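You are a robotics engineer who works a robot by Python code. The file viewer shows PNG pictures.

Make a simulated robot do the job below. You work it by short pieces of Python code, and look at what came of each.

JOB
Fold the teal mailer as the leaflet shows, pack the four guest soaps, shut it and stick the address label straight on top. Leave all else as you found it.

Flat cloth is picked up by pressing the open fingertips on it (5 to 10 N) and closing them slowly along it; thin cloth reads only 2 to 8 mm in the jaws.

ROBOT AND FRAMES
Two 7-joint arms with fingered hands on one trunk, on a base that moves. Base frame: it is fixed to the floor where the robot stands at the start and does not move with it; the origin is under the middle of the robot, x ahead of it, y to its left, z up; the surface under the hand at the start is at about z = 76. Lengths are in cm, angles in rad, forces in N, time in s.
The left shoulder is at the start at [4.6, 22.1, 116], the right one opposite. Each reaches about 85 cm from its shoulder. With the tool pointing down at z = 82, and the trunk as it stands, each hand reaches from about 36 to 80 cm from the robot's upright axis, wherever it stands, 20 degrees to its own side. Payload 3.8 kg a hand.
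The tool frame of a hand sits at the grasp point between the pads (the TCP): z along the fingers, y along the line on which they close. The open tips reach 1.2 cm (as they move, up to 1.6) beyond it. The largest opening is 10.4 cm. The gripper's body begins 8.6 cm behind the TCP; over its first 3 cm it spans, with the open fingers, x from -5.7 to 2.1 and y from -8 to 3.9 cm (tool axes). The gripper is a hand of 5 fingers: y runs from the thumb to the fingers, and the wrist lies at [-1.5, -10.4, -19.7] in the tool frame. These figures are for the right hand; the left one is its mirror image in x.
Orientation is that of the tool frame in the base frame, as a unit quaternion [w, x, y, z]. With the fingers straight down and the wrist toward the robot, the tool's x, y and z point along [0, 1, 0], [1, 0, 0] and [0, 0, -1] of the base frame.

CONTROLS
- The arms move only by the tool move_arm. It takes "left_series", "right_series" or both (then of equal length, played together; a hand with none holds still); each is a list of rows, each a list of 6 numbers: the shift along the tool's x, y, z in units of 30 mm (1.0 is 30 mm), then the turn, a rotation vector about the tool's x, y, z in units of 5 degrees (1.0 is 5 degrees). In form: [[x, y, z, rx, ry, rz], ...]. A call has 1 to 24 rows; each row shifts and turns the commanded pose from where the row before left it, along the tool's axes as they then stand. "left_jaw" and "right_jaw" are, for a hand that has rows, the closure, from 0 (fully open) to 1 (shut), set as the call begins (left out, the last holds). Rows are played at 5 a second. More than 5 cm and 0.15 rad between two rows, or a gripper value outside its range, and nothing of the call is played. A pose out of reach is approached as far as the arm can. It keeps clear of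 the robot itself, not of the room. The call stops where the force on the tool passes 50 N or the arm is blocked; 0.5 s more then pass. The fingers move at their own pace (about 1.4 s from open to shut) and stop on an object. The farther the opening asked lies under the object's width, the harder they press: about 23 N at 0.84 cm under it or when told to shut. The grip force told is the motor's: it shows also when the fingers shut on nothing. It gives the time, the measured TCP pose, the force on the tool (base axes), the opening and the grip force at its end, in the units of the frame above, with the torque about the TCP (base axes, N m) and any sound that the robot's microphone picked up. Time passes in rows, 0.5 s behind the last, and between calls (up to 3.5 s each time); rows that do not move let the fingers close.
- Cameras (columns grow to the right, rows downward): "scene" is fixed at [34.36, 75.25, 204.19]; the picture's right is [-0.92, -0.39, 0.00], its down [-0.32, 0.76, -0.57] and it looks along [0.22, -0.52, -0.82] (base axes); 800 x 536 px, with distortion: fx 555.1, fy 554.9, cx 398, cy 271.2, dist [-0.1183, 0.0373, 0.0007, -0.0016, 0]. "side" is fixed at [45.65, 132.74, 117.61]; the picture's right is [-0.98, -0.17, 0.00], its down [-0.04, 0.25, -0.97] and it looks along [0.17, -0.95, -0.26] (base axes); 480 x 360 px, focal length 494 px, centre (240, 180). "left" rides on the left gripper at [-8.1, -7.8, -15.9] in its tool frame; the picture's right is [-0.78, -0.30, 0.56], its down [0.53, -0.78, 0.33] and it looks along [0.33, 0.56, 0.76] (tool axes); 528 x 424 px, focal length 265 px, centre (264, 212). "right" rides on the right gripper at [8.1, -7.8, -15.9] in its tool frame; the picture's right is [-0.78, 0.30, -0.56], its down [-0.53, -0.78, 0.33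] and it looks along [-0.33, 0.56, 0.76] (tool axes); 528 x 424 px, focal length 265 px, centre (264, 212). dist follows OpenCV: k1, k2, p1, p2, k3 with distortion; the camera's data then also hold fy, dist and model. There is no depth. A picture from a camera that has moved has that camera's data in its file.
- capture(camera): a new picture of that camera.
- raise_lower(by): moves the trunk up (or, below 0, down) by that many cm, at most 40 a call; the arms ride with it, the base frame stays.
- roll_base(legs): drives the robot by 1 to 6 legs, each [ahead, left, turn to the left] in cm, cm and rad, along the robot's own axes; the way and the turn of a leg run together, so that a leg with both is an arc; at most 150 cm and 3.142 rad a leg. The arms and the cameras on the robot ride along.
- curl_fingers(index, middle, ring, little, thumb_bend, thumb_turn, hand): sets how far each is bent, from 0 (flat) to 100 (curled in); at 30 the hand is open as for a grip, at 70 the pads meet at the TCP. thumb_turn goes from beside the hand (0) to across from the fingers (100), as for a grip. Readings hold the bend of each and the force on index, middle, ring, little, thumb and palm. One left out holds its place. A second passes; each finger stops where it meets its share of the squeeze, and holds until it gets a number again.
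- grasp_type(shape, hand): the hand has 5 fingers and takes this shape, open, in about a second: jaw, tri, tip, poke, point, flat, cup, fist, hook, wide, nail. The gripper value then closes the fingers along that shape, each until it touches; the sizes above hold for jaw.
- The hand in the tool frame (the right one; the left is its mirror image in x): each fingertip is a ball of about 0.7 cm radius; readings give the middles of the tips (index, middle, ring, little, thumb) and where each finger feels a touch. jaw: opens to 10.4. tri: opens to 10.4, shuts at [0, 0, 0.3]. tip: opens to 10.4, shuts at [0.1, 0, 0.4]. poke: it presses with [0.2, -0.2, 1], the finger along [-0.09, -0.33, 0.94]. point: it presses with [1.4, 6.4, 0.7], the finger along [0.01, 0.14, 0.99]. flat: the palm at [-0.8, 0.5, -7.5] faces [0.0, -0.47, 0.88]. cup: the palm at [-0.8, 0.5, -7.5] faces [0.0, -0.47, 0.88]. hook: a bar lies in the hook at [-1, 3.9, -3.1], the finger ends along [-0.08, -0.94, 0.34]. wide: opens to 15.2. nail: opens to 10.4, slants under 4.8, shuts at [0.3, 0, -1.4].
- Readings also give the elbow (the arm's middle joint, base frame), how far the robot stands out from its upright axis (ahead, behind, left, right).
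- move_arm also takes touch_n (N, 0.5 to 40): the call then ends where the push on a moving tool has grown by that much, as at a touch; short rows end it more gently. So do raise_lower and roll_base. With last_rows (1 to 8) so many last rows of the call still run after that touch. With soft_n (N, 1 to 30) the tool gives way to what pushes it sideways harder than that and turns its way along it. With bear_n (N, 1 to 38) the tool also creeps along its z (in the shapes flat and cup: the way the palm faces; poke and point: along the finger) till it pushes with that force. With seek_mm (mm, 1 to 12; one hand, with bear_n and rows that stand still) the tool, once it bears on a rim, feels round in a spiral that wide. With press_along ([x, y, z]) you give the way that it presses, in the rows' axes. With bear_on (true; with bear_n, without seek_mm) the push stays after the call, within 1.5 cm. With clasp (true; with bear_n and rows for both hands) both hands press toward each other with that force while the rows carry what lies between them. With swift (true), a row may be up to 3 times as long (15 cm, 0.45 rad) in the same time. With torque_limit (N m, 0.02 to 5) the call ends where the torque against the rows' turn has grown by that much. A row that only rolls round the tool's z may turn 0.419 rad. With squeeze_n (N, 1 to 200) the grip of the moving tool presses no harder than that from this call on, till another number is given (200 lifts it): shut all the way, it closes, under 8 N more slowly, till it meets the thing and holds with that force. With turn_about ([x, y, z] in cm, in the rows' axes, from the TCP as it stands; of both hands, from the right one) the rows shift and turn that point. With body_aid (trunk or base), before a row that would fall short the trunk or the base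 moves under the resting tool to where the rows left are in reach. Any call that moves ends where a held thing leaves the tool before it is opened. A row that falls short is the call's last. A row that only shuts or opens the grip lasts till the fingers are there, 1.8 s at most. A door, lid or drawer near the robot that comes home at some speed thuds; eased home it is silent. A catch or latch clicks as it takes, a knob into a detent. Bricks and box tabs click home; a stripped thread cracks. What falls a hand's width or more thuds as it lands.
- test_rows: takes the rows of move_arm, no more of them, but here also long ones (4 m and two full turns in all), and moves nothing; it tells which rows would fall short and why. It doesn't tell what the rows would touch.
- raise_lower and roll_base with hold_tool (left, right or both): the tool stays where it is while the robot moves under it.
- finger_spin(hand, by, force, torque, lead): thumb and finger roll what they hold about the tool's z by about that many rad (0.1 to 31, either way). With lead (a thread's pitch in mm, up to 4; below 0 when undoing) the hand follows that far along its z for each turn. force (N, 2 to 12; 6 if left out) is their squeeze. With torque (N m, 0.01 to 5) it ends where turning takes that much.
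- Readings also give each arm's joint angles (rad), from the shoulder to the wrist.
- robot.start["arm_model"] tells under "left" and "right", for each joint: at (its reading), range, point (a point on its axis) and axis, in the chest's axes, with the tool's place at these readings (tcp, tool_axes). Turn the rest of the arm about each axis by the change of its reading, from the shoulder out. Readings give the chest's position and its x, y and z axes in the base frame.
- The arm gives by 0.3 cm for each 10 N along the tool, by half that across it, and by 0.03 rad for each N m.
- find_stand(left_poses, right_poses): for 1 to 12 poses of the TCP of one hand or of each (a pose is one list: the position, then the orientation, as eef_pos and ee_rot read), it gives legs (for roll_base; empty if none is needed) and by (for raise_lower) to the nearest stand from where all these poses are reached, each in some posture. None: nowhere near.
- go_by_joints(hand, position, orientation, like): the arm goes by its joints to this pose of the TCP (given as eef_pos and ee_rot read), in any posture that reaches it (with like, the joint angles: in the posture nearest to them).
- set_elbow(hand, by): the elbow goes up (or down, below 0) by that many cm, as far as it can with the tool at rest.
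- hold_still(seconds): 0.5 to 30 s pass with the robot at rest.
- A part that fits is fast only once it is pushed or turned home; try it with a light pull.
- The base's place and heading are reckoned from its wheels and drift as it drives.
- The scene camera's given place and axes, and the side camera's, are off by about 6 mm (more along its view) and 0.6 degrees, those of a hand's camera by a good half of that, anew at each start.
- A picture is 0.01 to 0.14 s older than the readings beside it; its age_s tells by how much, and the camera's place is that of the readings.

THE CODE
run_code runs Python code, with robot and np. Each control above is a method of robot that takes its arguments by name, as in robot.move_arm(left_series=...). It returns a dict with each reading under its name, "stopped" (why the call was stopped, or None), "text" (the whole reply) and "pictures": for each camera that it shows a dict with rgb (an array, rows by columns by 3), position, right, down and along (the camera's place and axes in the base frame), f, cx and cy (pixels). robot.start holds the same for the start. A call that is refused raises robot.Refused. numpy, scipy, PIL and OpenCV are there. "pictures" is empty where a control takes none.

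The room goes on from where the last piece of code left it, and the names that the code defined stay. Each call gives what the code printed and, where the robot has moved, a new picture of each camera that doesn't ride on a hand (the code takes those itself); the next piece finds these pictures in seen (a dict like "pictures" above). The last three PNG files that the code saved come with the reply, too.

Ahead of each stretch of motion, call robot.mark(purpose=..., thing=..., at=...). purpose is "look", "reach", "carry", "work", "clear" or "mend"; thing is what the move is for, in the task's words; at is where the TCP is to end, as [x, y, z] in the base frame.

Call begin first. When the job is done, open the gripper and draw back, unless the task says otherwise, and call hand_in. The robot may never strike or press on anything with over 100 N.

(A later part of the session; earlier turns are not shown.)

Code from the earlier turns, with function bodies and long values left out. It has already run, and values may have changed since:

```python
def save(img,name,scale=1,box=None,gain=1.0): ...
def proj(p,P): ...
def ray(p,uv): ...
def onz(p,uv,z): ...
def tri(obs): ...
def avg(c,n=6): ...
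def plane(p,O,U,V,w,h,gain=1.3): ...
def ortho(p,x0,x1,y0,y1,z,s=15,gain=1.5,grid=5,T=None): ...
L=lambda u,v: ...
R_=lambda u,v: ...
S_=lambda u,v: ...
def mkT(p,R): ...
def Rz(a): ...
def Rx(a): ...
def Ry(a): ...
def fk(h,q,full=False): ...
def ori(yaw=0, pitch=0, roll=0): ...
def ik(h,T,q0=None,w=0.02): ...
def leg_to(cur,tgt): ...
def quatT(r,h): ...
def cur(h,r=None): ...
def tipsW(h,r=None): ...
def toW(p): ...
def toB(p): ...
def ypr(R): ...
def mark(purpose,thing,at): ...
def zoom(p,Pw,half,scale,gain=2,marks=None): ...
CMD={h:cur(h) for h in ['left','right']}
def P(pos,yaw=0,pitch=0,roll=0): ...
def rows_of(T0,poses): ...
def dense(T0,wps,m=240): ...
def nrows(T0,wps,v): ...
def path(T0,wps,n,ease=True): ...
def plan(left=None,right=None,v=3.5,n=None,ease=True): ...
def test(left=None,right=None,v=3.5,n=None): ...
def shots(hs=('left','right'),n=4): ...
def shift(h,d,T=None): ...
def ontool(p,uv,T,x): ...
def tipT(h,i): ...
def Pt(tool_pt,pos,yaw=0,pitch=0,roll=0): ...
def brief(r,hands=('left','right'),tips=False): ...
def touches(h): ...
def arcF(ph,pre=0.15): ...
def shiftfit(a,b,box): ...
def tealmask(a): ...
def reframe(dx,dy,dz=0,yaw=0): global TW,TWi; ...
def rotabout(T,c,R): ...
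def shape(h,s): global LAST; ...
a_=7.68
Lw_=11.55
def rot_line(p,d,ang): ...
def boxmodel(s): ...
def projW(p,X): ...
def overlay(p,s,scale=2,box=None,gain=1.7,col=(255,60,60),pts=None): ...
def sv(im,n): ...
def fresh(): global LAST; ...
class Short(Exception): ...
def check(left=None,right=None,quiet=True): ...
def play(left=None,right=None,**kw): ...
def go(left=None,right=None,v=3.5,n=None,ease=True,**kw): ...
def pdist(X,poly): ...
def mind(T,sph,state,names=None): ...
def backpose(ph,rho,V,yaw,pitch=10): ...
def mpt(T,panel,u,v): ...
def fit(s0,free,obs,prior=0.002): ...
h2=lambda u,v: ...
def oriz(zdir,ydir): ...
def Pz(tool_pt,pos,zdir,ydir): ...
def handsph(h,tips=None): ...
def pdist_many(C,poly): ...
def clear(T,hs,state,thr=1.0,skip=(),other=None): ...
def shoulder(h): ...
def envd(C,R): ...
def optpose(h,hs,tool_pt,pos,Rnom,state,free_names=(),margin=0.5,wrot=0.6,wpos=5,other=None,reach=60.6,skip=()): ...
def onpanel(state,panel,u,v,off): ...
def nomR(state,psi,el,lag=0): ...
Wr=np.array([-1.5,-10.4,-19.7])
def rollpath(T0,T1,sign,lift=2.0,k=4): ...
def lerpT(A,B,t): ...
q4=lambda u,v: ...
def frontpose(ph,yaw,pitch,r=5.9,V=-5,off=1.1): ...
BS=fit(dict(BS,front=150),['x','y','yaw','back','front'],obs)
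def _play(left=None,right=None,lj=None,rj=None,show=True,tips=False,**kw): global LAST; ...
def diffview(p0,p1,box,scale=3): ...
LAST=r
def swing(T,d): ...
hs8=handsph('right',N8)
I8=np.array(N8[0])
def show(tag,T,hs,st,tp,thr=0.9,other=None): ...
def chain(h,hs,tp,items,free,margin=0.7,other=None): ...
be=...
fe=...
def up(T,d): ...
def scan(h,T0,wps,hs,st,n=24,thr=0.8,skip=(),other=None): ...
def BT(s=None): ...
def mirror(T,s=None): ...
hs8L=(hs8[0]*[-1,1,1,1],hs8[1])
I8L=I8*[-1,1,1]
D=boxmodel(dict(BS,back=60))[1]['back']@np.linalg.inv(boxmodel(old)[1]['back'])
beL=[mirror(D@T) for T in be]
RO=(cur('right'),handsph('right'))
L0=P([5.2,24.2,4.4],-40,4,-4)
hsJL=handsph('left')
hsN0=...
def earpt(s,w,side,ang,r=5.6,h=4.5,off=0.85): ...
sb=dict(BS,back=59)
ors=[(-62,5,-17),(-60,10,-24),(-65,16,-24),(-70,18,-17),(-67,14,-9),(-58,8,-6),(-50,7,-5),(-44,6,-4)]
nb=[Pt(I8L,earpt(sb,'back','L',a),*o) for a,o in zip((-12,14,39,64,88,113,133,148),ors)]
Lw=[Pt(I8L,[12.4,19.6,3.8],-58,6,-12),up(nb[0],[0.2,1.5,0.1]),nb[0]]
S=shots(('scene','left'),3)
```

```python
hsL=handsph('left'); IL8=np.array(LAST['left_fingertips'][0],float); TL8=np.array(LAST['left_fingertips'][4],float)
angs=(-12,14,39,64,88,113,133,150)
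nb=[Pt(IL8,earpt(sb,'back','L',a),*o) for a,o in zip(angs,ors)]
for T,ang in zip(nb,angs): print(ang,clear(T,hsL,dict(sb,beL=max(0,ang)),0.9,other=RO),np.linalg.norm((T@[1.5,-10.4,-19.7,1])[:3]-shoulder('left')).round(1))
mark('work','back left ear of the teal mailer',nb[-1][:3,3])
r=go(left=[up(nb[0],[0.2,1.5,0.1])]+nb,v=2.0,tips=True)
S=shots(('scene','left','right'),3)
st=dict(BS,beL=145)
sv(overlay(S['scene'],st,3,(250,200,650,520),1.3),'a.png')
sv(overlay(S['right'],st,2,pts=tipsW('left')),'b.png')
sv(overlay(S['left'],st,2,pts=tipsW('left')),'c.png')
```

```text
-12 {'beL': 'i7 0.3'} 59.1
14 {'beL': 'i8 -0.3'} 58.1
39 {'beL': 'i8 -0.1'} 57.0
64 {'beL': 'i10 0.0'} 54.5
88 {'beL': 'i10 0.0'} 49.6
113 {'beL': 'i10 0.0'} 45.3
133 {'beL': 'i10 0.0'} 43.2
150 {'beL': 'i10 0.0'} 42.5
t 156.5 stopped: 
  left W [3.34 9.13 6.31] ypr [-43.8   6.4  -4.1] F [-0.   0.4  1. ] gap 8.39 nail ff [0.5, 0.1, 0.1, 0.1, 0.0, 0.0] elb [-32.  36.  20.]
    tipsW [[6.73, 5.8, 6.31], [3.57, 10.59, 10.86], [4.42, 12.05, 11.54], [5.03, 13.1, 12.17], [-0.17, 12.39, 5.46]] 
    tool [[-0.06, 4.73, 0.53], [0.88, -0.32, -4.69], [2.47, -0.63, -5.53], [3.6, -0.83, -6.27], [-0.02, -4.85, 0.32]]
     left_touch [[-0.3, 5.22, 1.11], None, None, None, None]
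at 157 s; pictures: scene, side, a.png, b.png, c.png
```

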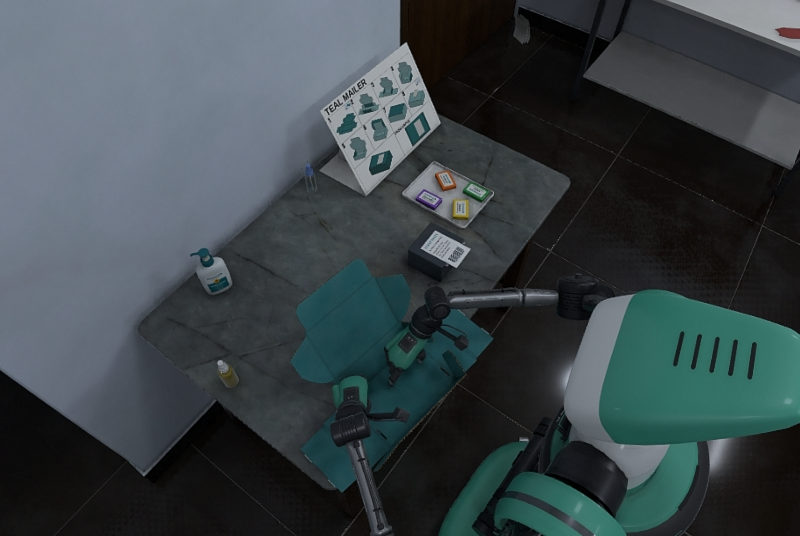

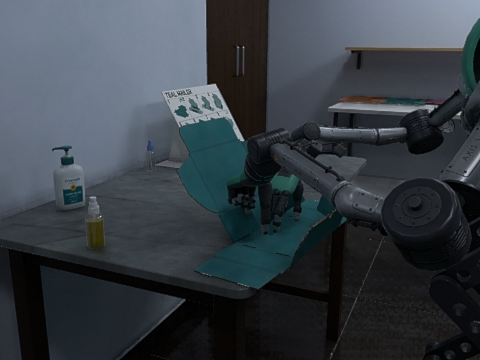

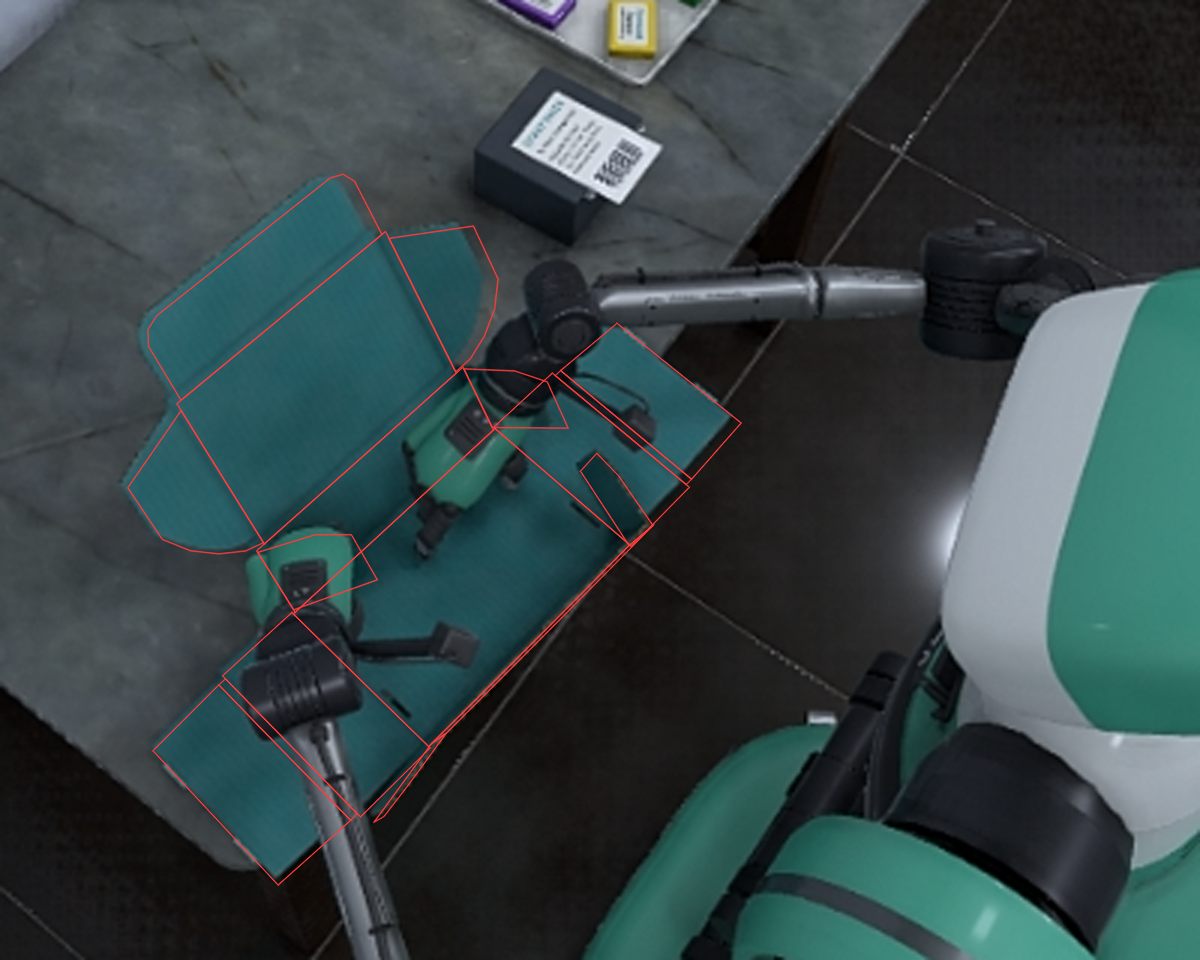

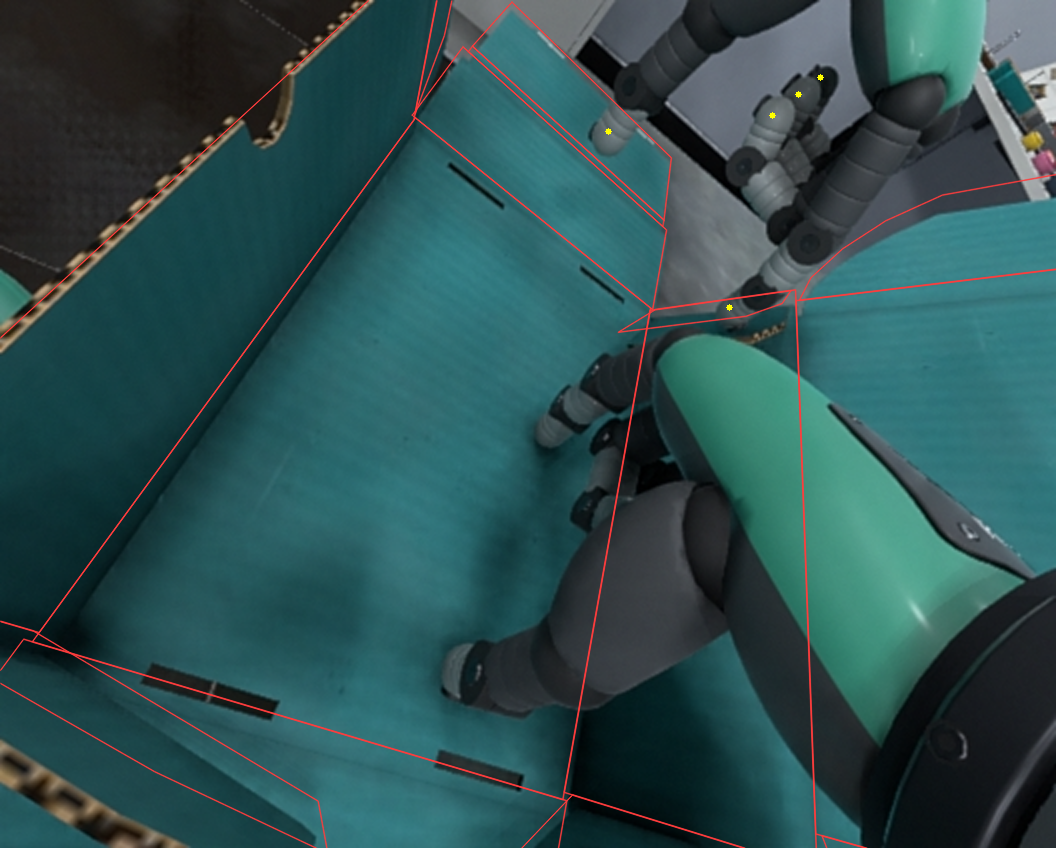

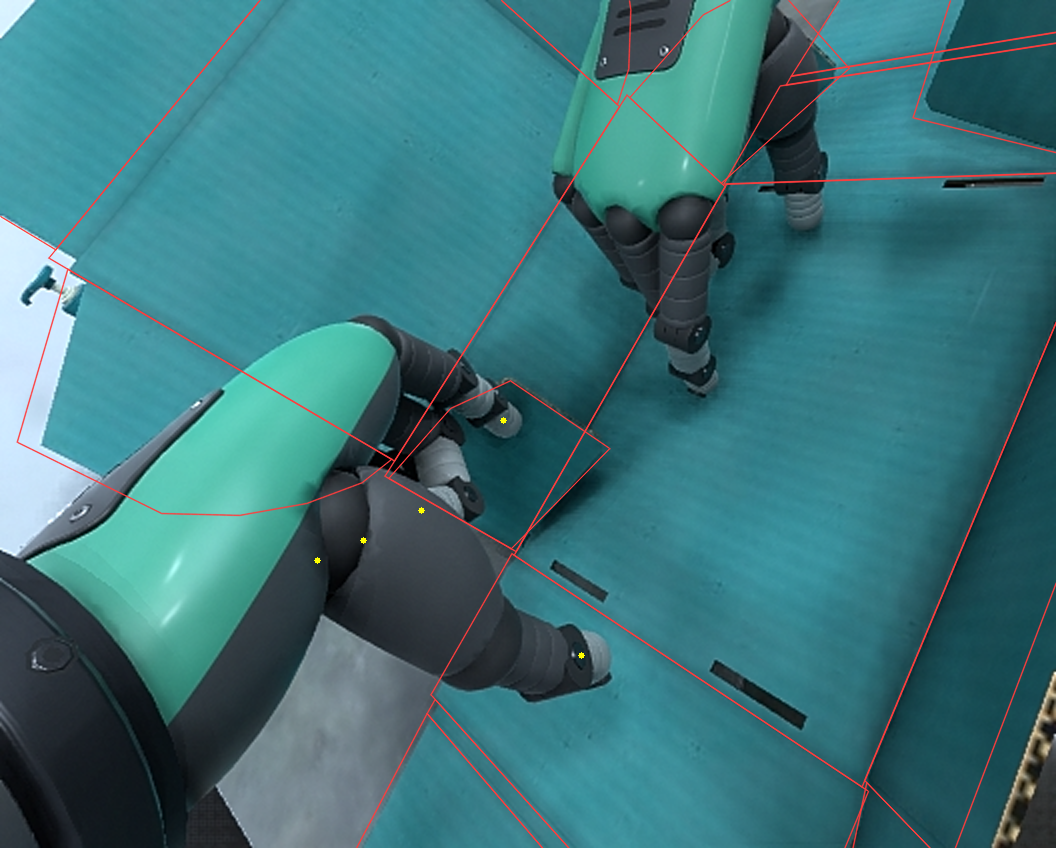

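```python
hsL=handsph('left'); IL8=np.array(LAST['left_fingertips'][0],float); TL8=np.array(LAST['left_fingertips'][4],float)
BS.update(beL=76,feL=-12,front=75)
angf=(-30,-9,16,40,64,88,112,131,150)
nf=[Pt(TL8,earpt(BS,'front','L',a,5.6,h,0.9),y,30) for a,y,h in zip(angf,(-62,-64,-68,-72,-76,-82,-88,-92,-94),(4.9,4.8,4.7,4.6,4.5,4.4,4.4,4.5,4.5))]
for T,a in zip(nf,angf): print(a,(T@np.r_[TL8,1])[:3].round(1),clear(T,hsL,dict(BS,feL=max(-12,a)),0.9,other=RO))
Lw=[Pt(IL8,[4.0,7.2,7.6],-46,10,-3),Pt(IL8,[1.0,10.5,10.2],-50,18,0),Pt(TL8,[-7.5,19.0,8.0],-58,26),Pt(TL8,[-11.2,19.0,6.6],-62,29),nf[0]]
scan('left',CMD['left'],Lw,hsL,BS,other=RO)
print(boxmodel(BS)[0]['feL'].round(1))
print(check(**plan(left=Lw+nf[1:])))
```

```text
-30 [-11.7  16.9   4.2] {}
-9 [-9.8 17.6  4.6] {'feL': 't10 0.0'}
16 [-7.4 17.6  5.1] {'feL': 't10 -0.0'}
40 [-5.3 16.6  5.6] {'feL': 't10 -0.0'}
64 [-3.8 14.8  5.9] {'feL': 't10 -0.0'}
88 [-3.1 12.6  6.1] {'feL': 't10 -0.0'}
112 [-3.4 10.2  6.1] {'feL': 't10 -0.0'}
131 [-4.3  8.6  6. ] {'feL': 't10 -0.0'}
150 [-5.7  7.3  5.7] {'feL': 't10 -0.0'}
18 [-8.1 15.4  9.8] {'feL': 't10 0.7'}
[[-7.5 12.   0.7]
 [-8.2 19.2  0.3]
 [-9.6 19.4  5.4]
 [-9.7 16.9  6.7]
 [-9.3 12.2  7.3]]
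True
at 157 s; pictures: scene, side
```

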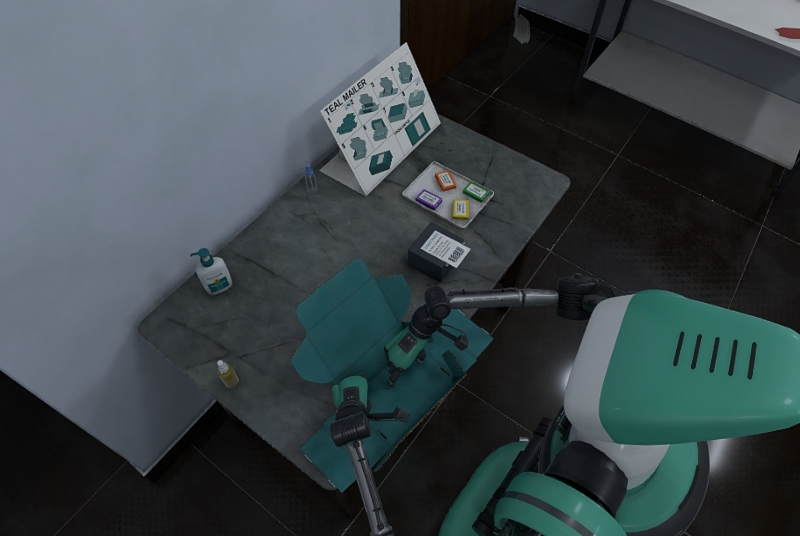

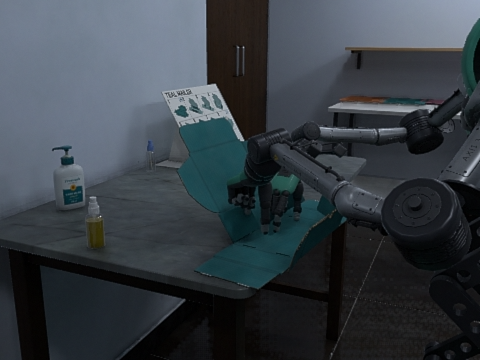

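```python
Lw=[Pt(IL8,[4.0,7.2,7.6],-46,10,-3),Pt(IL8,[1.0,10.5,10.2],-50,18,0),Pt(TL8,[-7.8,19.3,8.2],-58,26),Pt(TL8,[-11.7,19.3,7.0],-62,29),Pt(TL8,[-12.1,17.0,4.5],-62,30)]
mark('reach','front left ear of the teal mailer',Lw[-1][:3,3])
r=go(left=Lw,v=2.8,tips=True)
S=shots(('scene','left','right'),3)
st=dict(BS)
sv(overlay(S['scene'],st,3,(250,200,650,520),1.3),'a.png')
sv(overlay(S['right'],st,2,pts=tipsW('left')),'b.png')
sv(overlay(S['left'],st,2,pts=tipsW('left')),'c.png')
```

```text
t 159.3 stopped: 
  left W [-10.19  13.57   7.29] ypr [-61.8  30.2  -0. ] F [0.3 0.1 0.3] gap 8.07 nail ff [0.0, 0.0, 0.1, 0.1, 0.0, 0.0] elb [-49.  41.  23.]
    tipsW [[-8.25, 9.88, 9.28], [-10.65, 16.32, 11.18], [-9.58, 17.68, 11.75], [-8.84, 18.69, 12.29], [-12.11, 17.11, 4.57]] 
    tool [[-0.04, 4.61, 0.38], [0.88, -0.32, -4.69], [2.47, -0.63, -5.53], [3.6, -0.83, -6.27], [-0.02, -4.85, 0.32]]
at 159 s; pictures: scene, side, a.png, b.png, c.png
```

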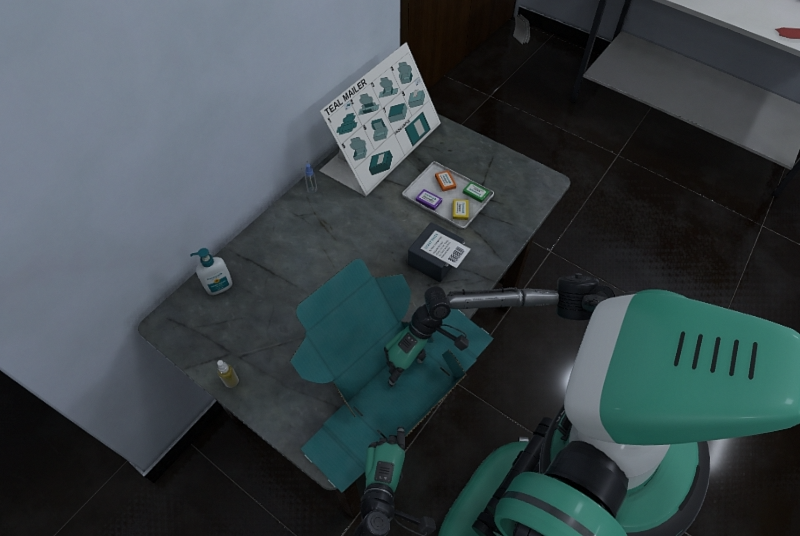

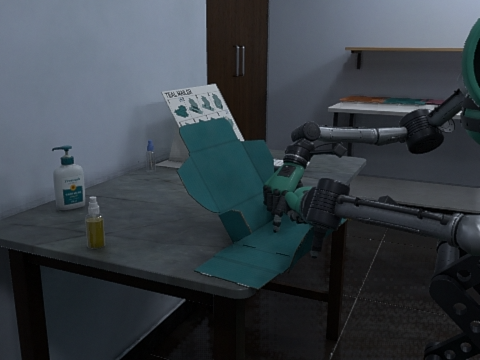

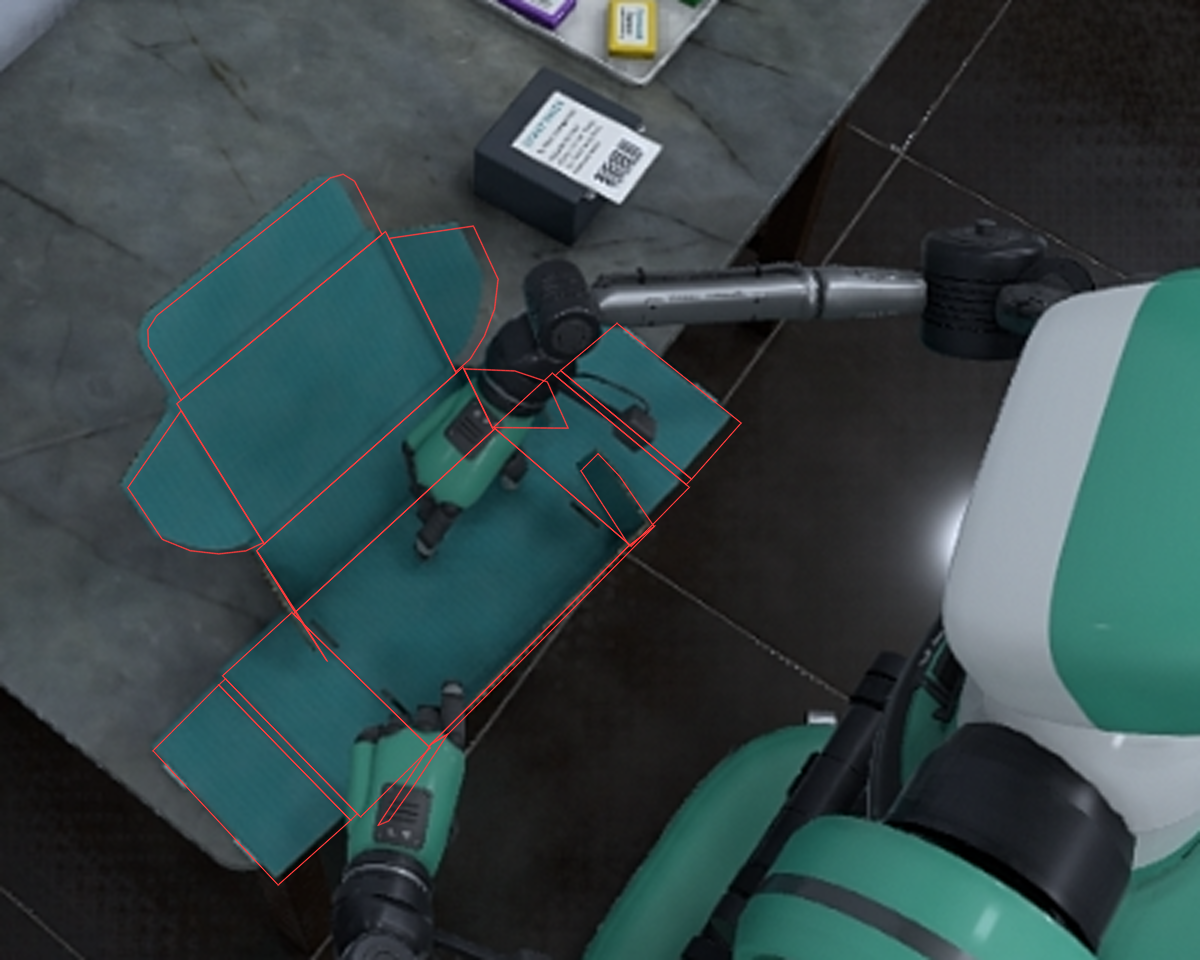

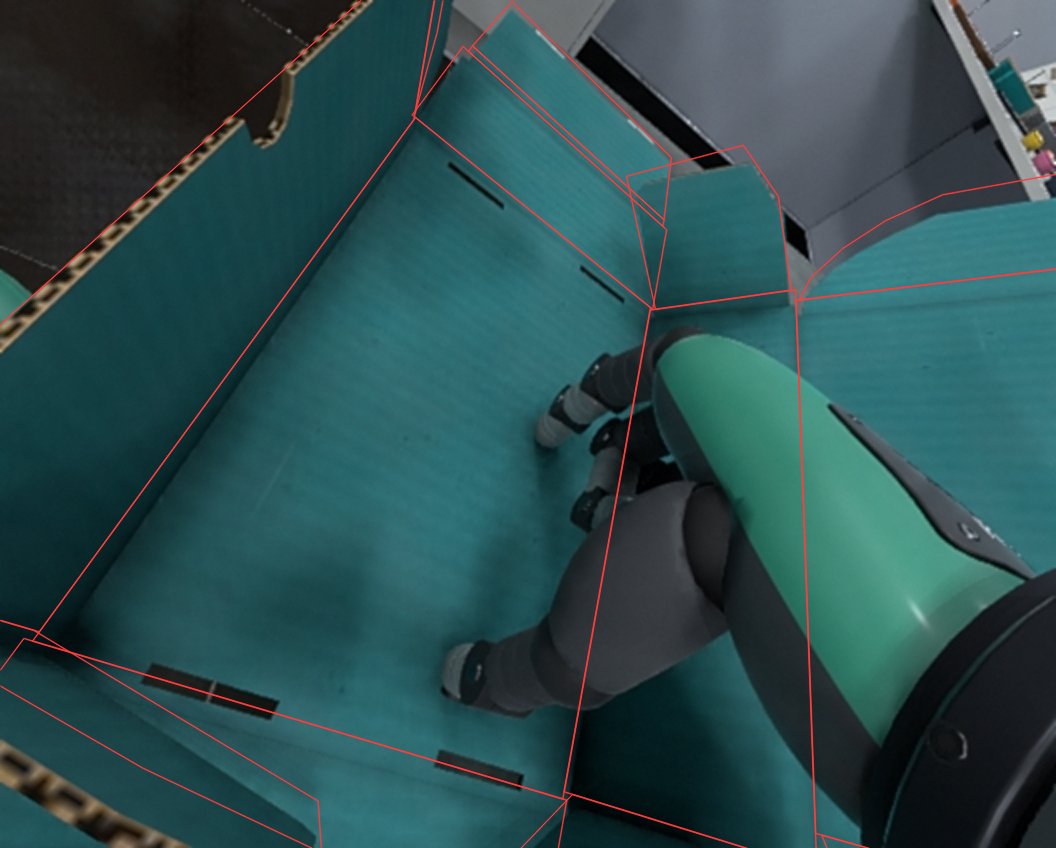

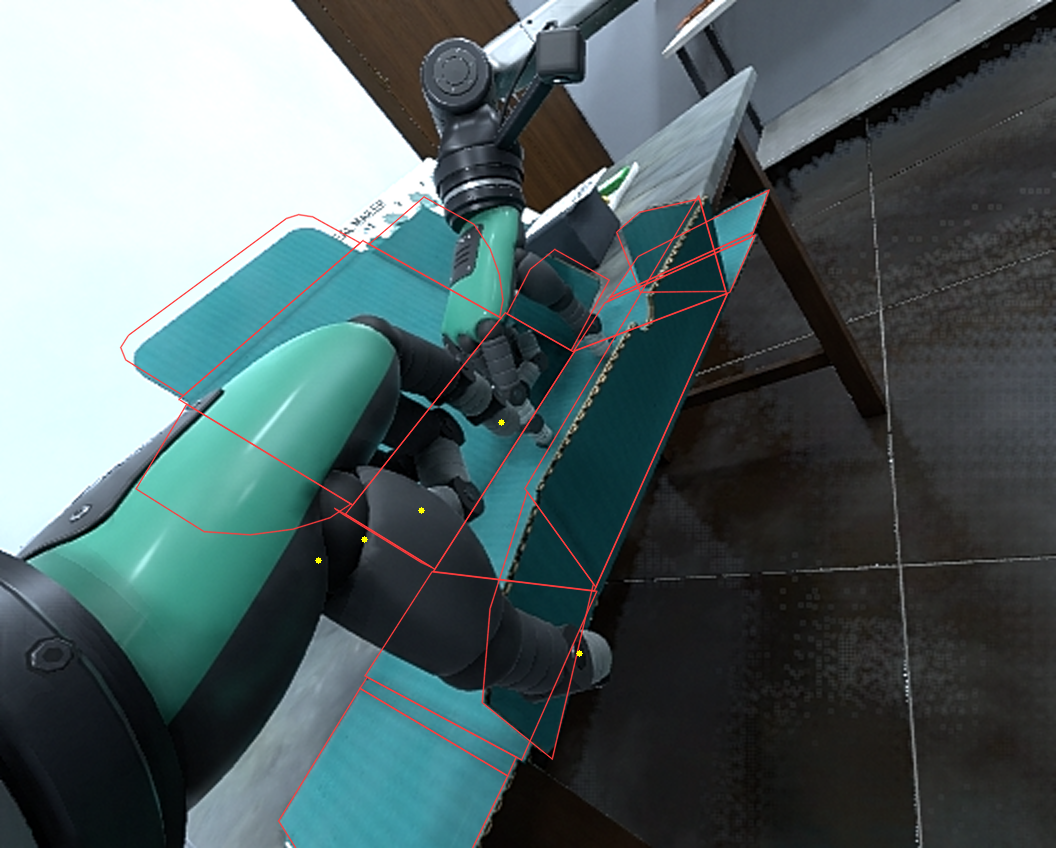

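```python
BS.update(back=57.5,beL=72,feR=77)
mark('work','front left ear of the teal mailer',nf[-1][:3,3])
r=go(left=nf[1:],v=2.2,tips=True)
S=shots(('scene','left','right'),3)
st=dict(BS,feL=145)
sv(overlay(S['scene'],st,3,(250,200,650,520),1.3),'a.png')
sv(overlay(S['right'],st,2,pts=tipsW('left')),'b.png')
sv(overlay(S['left'],st,2,pts=tipsW('left')),'c.png')
```

```text
t 161.9 stopped: 
  left W [-5.95  3.12  8.17] ypr [-94.2  30.    0.1] F [0.8 0.1 0. ] gap 8.04 nail ff [0.0, 0.1, 0.1, 0.0, 0.7, 0.1] elb [-33.  35.  18.]
    tipsW [[-6.29, -1.05, 10.14], [-4.88, 5.67, 12.07], [-3.25, 6.24, 12.65], [-2.08, 6.7, 13.19], [-5.7, 6.98, 5.51]] 
    tool [[-0.04, 4.61, 0.38], [0.88, -0.32, -4.69], [2.47, -0.63, -5.53], [3.6, -0.83, -6.27], [-0.04, -4.68, 0.37]]
     left_touch [None, None, None, None, [-0.61, -4.49, 0.66]]
at 162 s; pictures: scene, side, a.png, b.png, c.png
```

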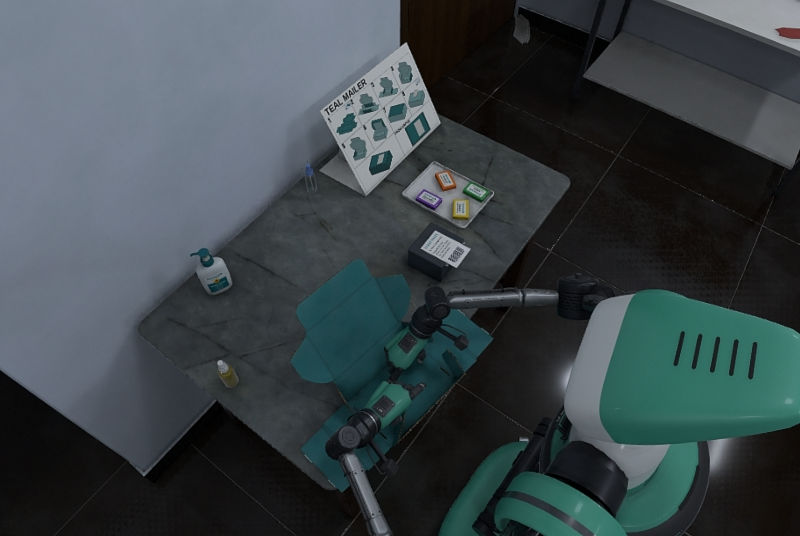

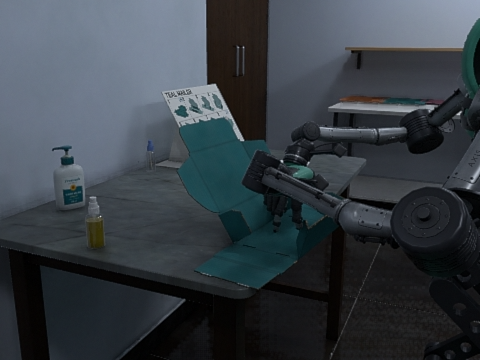

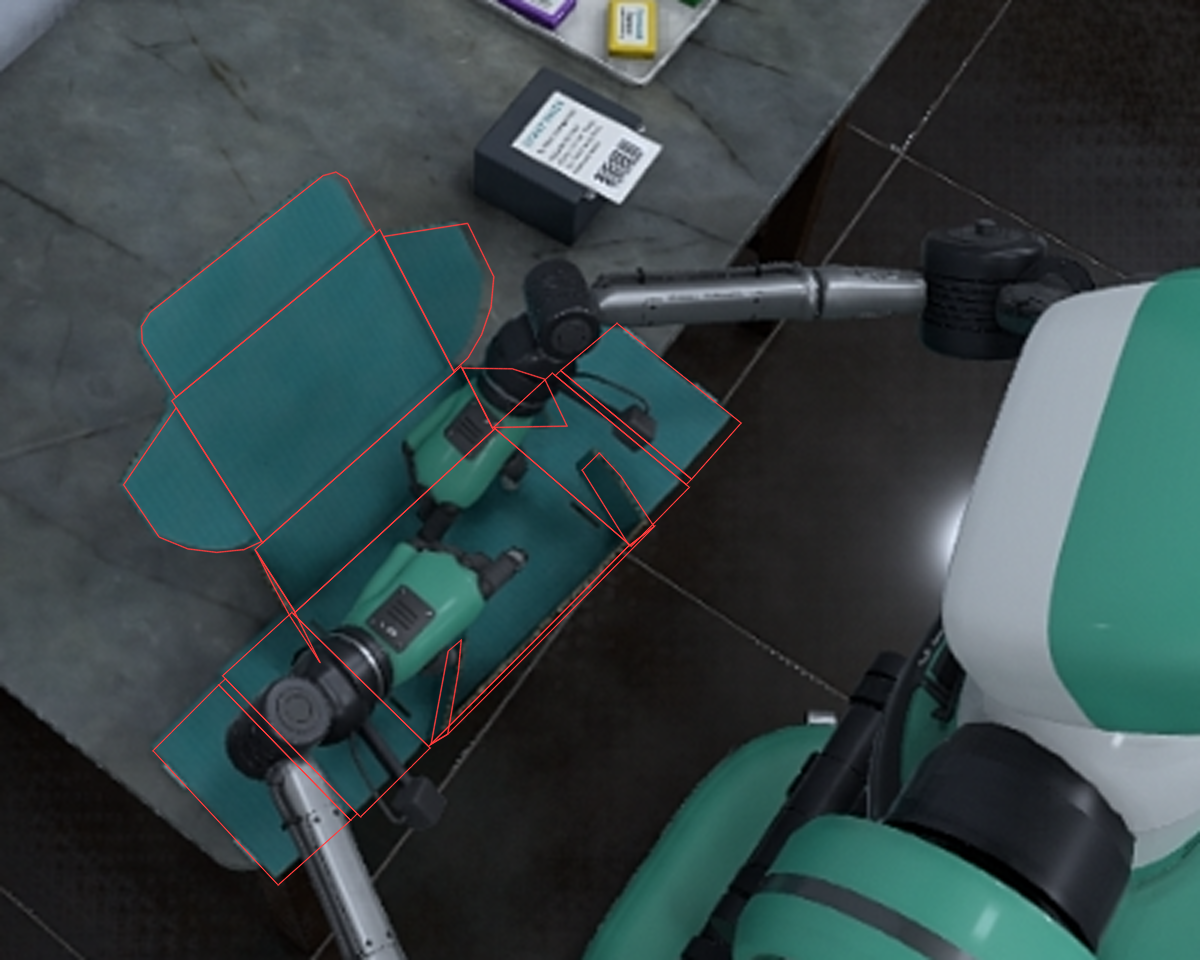

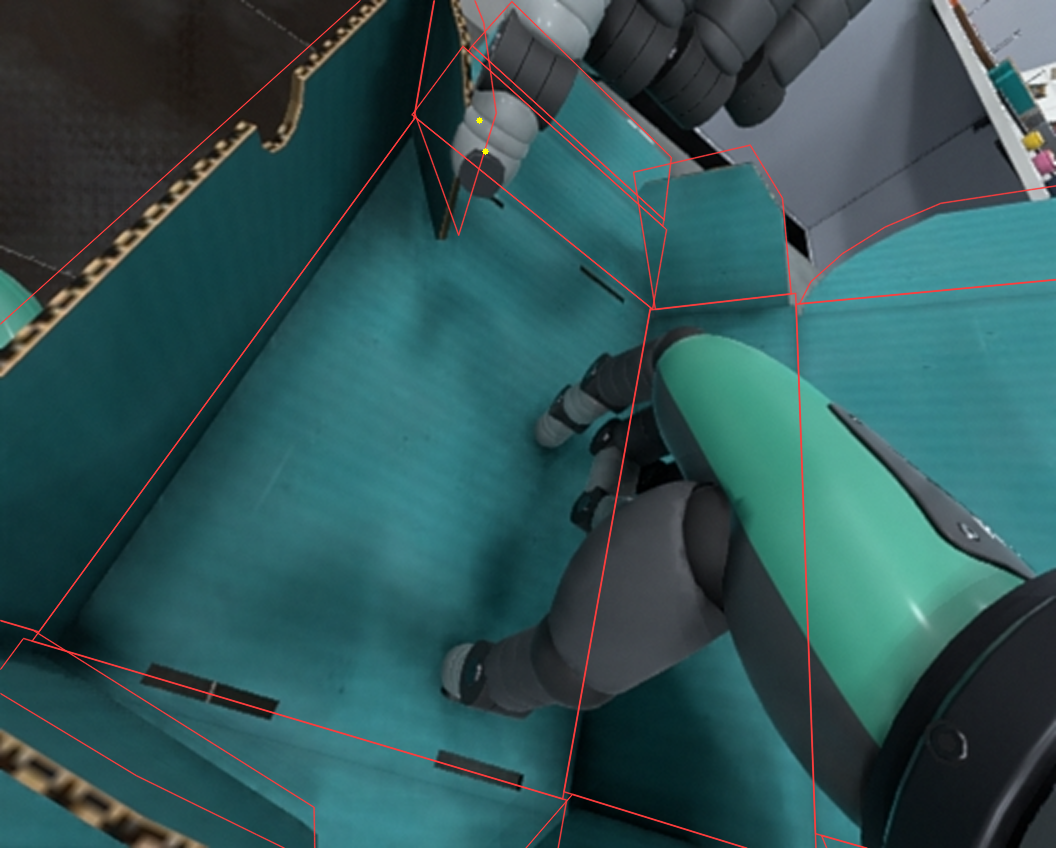

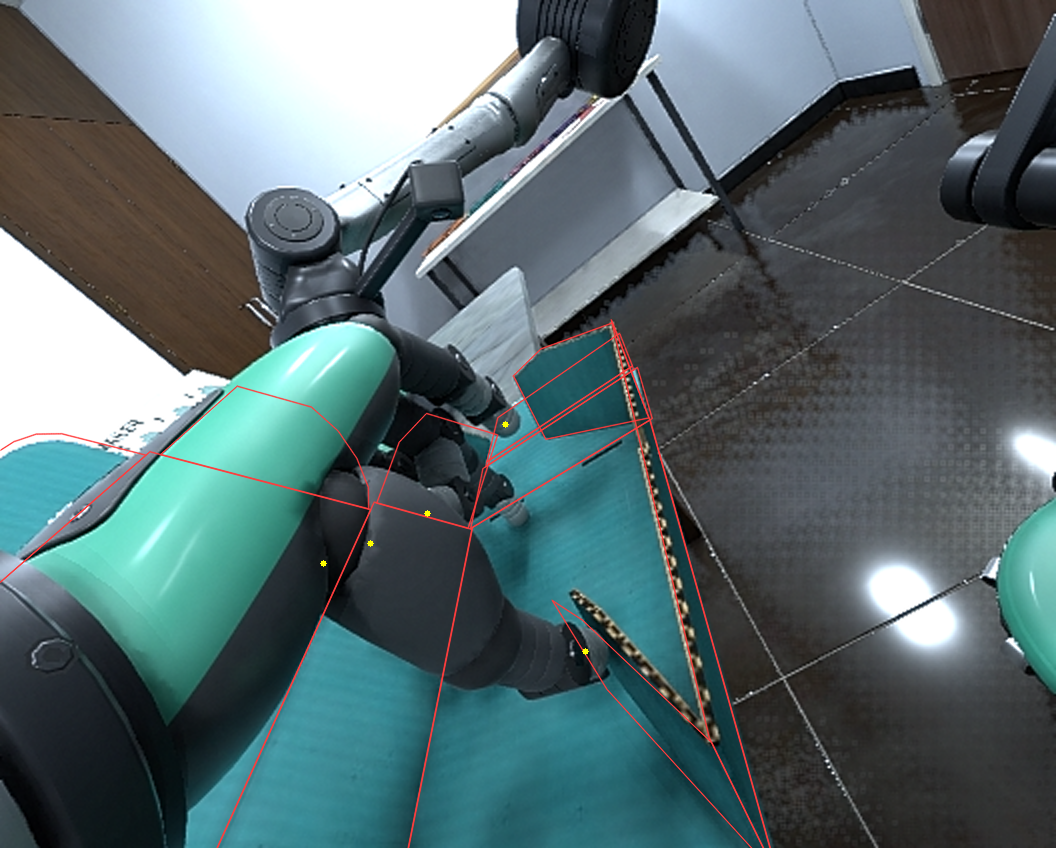

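```python
BS.update(feL=80,front=75)
hsL=handsph('left'); RO=(cur('right'),handsph('right'))
Lrel=[Pt(TL8,[-3.6,8.0,5.8],-96,28),Pt(TL8,[-1.2,9.6,5.6],-99,22)]
scan('left',CMD['left'],Lrel,hsL,BS,n=6,other=RO)
Lhold=P([1.6,5.4,1.4],-88,0,0)
print(clear(Lhold,hsL,BS,1.5))
def side(s,k,ow,a): 
    n='L' if k>0 else 'R'; return dict(s,**{'ow'+n:ow,'sp'+n:a,'iw'+n:a})
def ipt(s,k,ow,a,u,sd,off=0.87): return onpanel(side(s,k,ow,a),'iw'+('L' if k>0 else 'R'),u,k*(19.9+sd),-off)
hsR=hs8
for Rn in (ori(50,80,45),ori(50,70,30),ori(60,75,60),ori(45,65,60)):
  for u in (-1.5,-2.5):
    T=optpose('right',hsR,I8,ipt(BS,-1,0,0,u,5.6,1.3),Rn,BS,free_names=('i10',),margin=0.3,reach=59.5)
    print(u,(T@np.r_[I8,1])[:3].round(1),ypr(T[:3,:3]).round(0),clear(T,hsR,BS,1.2),(T@np.r_[Wr,1])[:3].round(0),np.linalg.norm((T@np.r_[Wr,1])[:3]-shoulder('right')).round(1))
print(hsR[0][:7].round(1)); print(hsR[0][28:35].round(1))
```

```text
{'floor': 't10 -0.2', 'owL': 't10 0.4', 'table': 't10 0.1'}
-1.5 [ -5.4 -25.5  -0.9] [58. 92. 46.] {'iwR': 'i8 0.2', 'table': 'i10 1.1'} [-24. -37. -13.] 57.2
-2.5 [ -6.4 -25.4  -0.9] [58. 92. 46.] {'iwR': 'i8 0.2'} [-25. -37. -13.] 56.9
-1.5 [ -5.4 -25.5  -1. ] [59. 87. 33.] {'iwR': 'i8 0.1', 'table': 'i10 1.1'} [-22. -40. -14.] 59.5
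-2.5 [ -6.4 -25.4  -1. ] [59. 88. 33.] {'iwR': 'i8 0.1'} [-22. -40. -14.] 59.4
-1.5 [ -5.4 -25.5  -0.9] [72. 89. 62.] {'iwR': 'i8 0.2', 'table': 'i10 1.1'} [-23. -41.  -9.] 55.2
-2.5 [ -6.4 -25.4  -0.9] [72. 89. 62.] {'iwR': 'i8 0.2'} [-24. -41.  -9.] 54.8
-1.5 [ -5.4 -25.5  -0.9] [62. 84. 64.] {'iwR': 'i8 0.2', 'table': 'i10 1.1'} [-25. -39.  -8.] 53.0
-2.5 [ -6.4 -25.4  -0.9] [62. 84. 64.] {'iwR': 'i8 0.2'} [-26. -39.  -8.] 52.7
[[ 0.6  2.9 -7.7  1.1]
 [ 0.5  3.9 -6.3  1. ]
 [ 0.4  4.6 -4.8  0.9]
 [ 0.3  4.9 -3.5  0.9]
 [ 0.2  5.1 -2.2  0.8]
 [ 0.2  5.  -1.   0.8]
 [ 0.1  4.7  0.3  0.8]]
[[ 0.4 -3.8 -9.4  1.8]
 [ 0.3 -4.6 -7.6  1.7]
 [ 0.2 -5.1 -5.6  1.4]
 [ 0.2 -5.2 -4.1  1. ]
 [ 0.1 -5.2 -2.6  1. ]
 [ 0.1 -5.1 -1.2  0.9]
 [ 0.  -4.7  0.3  0.8]]
at 162 s; pictures: none, as the robot has not moved
```

```python
Rw=[P([1.0,-6.2,6.0],80,2),P([0.2,-8.5,11.3],78,10),P([-2.5,-14,13.0],74,24,8),P([-7,-21,11.0],68,42,22)]
CMD['right']=cur('right')
Lw=[P([0.2,5.6,6.0],-94,12),P([1.3,5.5,3.4],-89,2),up(Lhold,[0,0,0.35])]
PR=path(CMD['right'],Rw,14); PL=path(Lrel[-1],Lw,14)
for i,(a,b) in enumerate(zip(PR,PL)): print(i,clear(a,RO[1],BS,0.8,other=(b,hsL)),clear(b,hsL,BS,0.8))
print(check(left=path(CMD['left'],Lrel,3)+PL,right=[CMD['right']]*3+PR))
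```

```text
0 {'floor': 't10 0.6'} {}
1 {} {}
2 {} {}
3 {} {}
4 {} {}
5 {} {}
6 {} {}
7 {} {}
8 {} {}
9 {} {}
10 {} {}
11 {} {}
12 {} {'floor': 't10 0.4'}
13 {} {'floor': 't10 0.1', 'owL': 't10 0.6', 'table': 't10 0.5'}
True
at 162 s; pictures: scene, side
```

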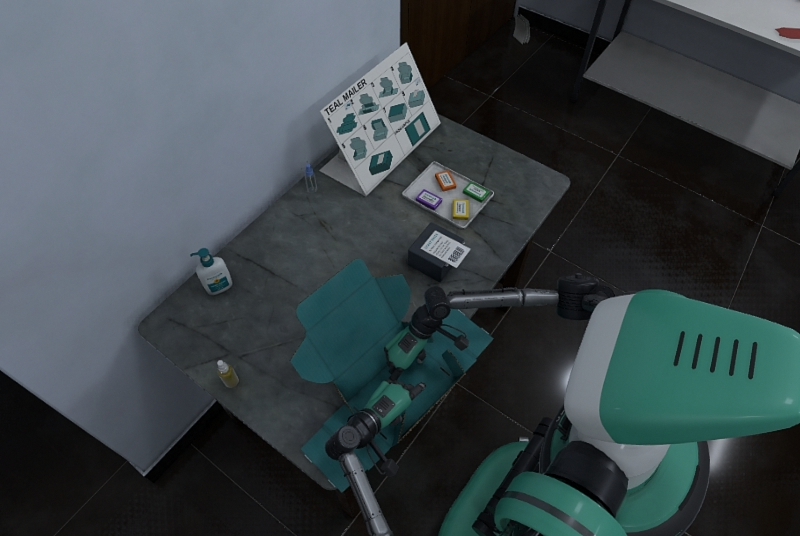

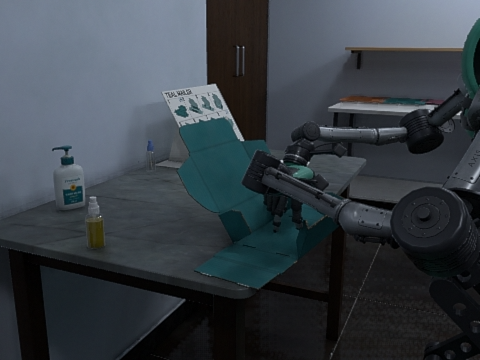

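```python
Rw=[up(T,[0,0,1.0]) for T in Rw]
PR=path(CMD['right'],Rw,14)
mark('reach','floor of the teal mailer (hold it down)',Lhold[:3,3])
r=play(left=path(CMD['left'],Lrel,3,False)+PL,right=[CMD['right']]*3+PR)
mark('work','floor of the teal mailer (hold it down)',Lhold[:3,3])
r=play(left=[CMD['left']]*4,bear_n=24,bear_on=True,tips=True)
mark('reach','right side wall of the teal mailer',[-6,-24,-2])
shape('right','tip'); CMD['right']=cur('right')
S=shots(('scene','left','right'),3)
sv(overlay(S['scene'],BS,3,(250,200,650,520),1.3),'a.png')
sv(overlay(S['right'],BS,2,pts=tipsW('right')),'b.png')
sv(overlay(S['left'],BS,2,pts=tipsW('left')),'c.png')
```

```text
(left off plan by 6.30)
   (right off plan by 19.86)
t 163.7 stopped: stopped in row 7 (right hand): the held thing left the tool; the commanded pose is now the measured one
  left W [-1.43  5.37  7.27] ypr [-98.1  19.9  -0. ] F [0.6 0.6 0. ] gap 8.04 nail ff [0.0, 0.1, 0.0, 0.0, 0.1, 0.0] elb [-28.  33.  20.]
  right W [ 1.26 -5.52  2.69] ypr [80.2  0.7  0. ] F [ 0.3 -0.  -0.1] gap 7.95 nail ff [0.1, 0.0, 0.1, 0.0, 0.0, 0.1] elb [-24. -38.  20.]
   (left off plan by 2.59)
t 165.0 stopped: 
  left W [-1.5   4.49  4.84] ypr [-98.1  19.9  -0. ] F [-0.2 -0.4  0.4] gap 8.04 nail ff [0.0, 0.0, 0.0, 0.0, 0.0, 0.0] elb [-28.  33.  20.]
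    tipsW [[-2.17, 0.07, 6.05], [-0.36, 6.24, 9.14], [1.29, 6.59, 9.83], [2.47, 6.87, 10.45], [-0.81, 8.88, 2.93]] 
    tool [[-0.04, 4.61, 0.38], [0.88, -0.32, -4.69], [2.47, -0.63, -5.53], [3.6, -0.83, -6.27], [0.07, -4.83, 0.29]]
     left_mean force [0.08, 0.03, -0.15]
     left_still pressing with 24
t 165.9 stopped: 
  right W [ 1.14 -5.38  2.71] ypr [80.2  0.9  0.1] F [-0.6 -0.5 -0.2] gap 9.72 tip ff [0.0, 0.1, 0.0, 0.0, 0.0, 0.1] elb [-24. -38.  20.]
    tipsW [[2.09, 0.21, 2.5], [1.93, -5.91, 7.39], [3.49, -6.51, 8.17], [4.67, -6.94, 8.93], [0.13, -11.15, 2.42]] 
    tool [[0.01, 5.66, 0.3], [-0.87, -0.32, -4.69], [-2.5, -0.63, -5.47], [-3.74, -0.84, -6.24], [0.01, -5.87, 0.2]]
at 167 s; pictures: scene, side, a.png, b.png, c.png
```

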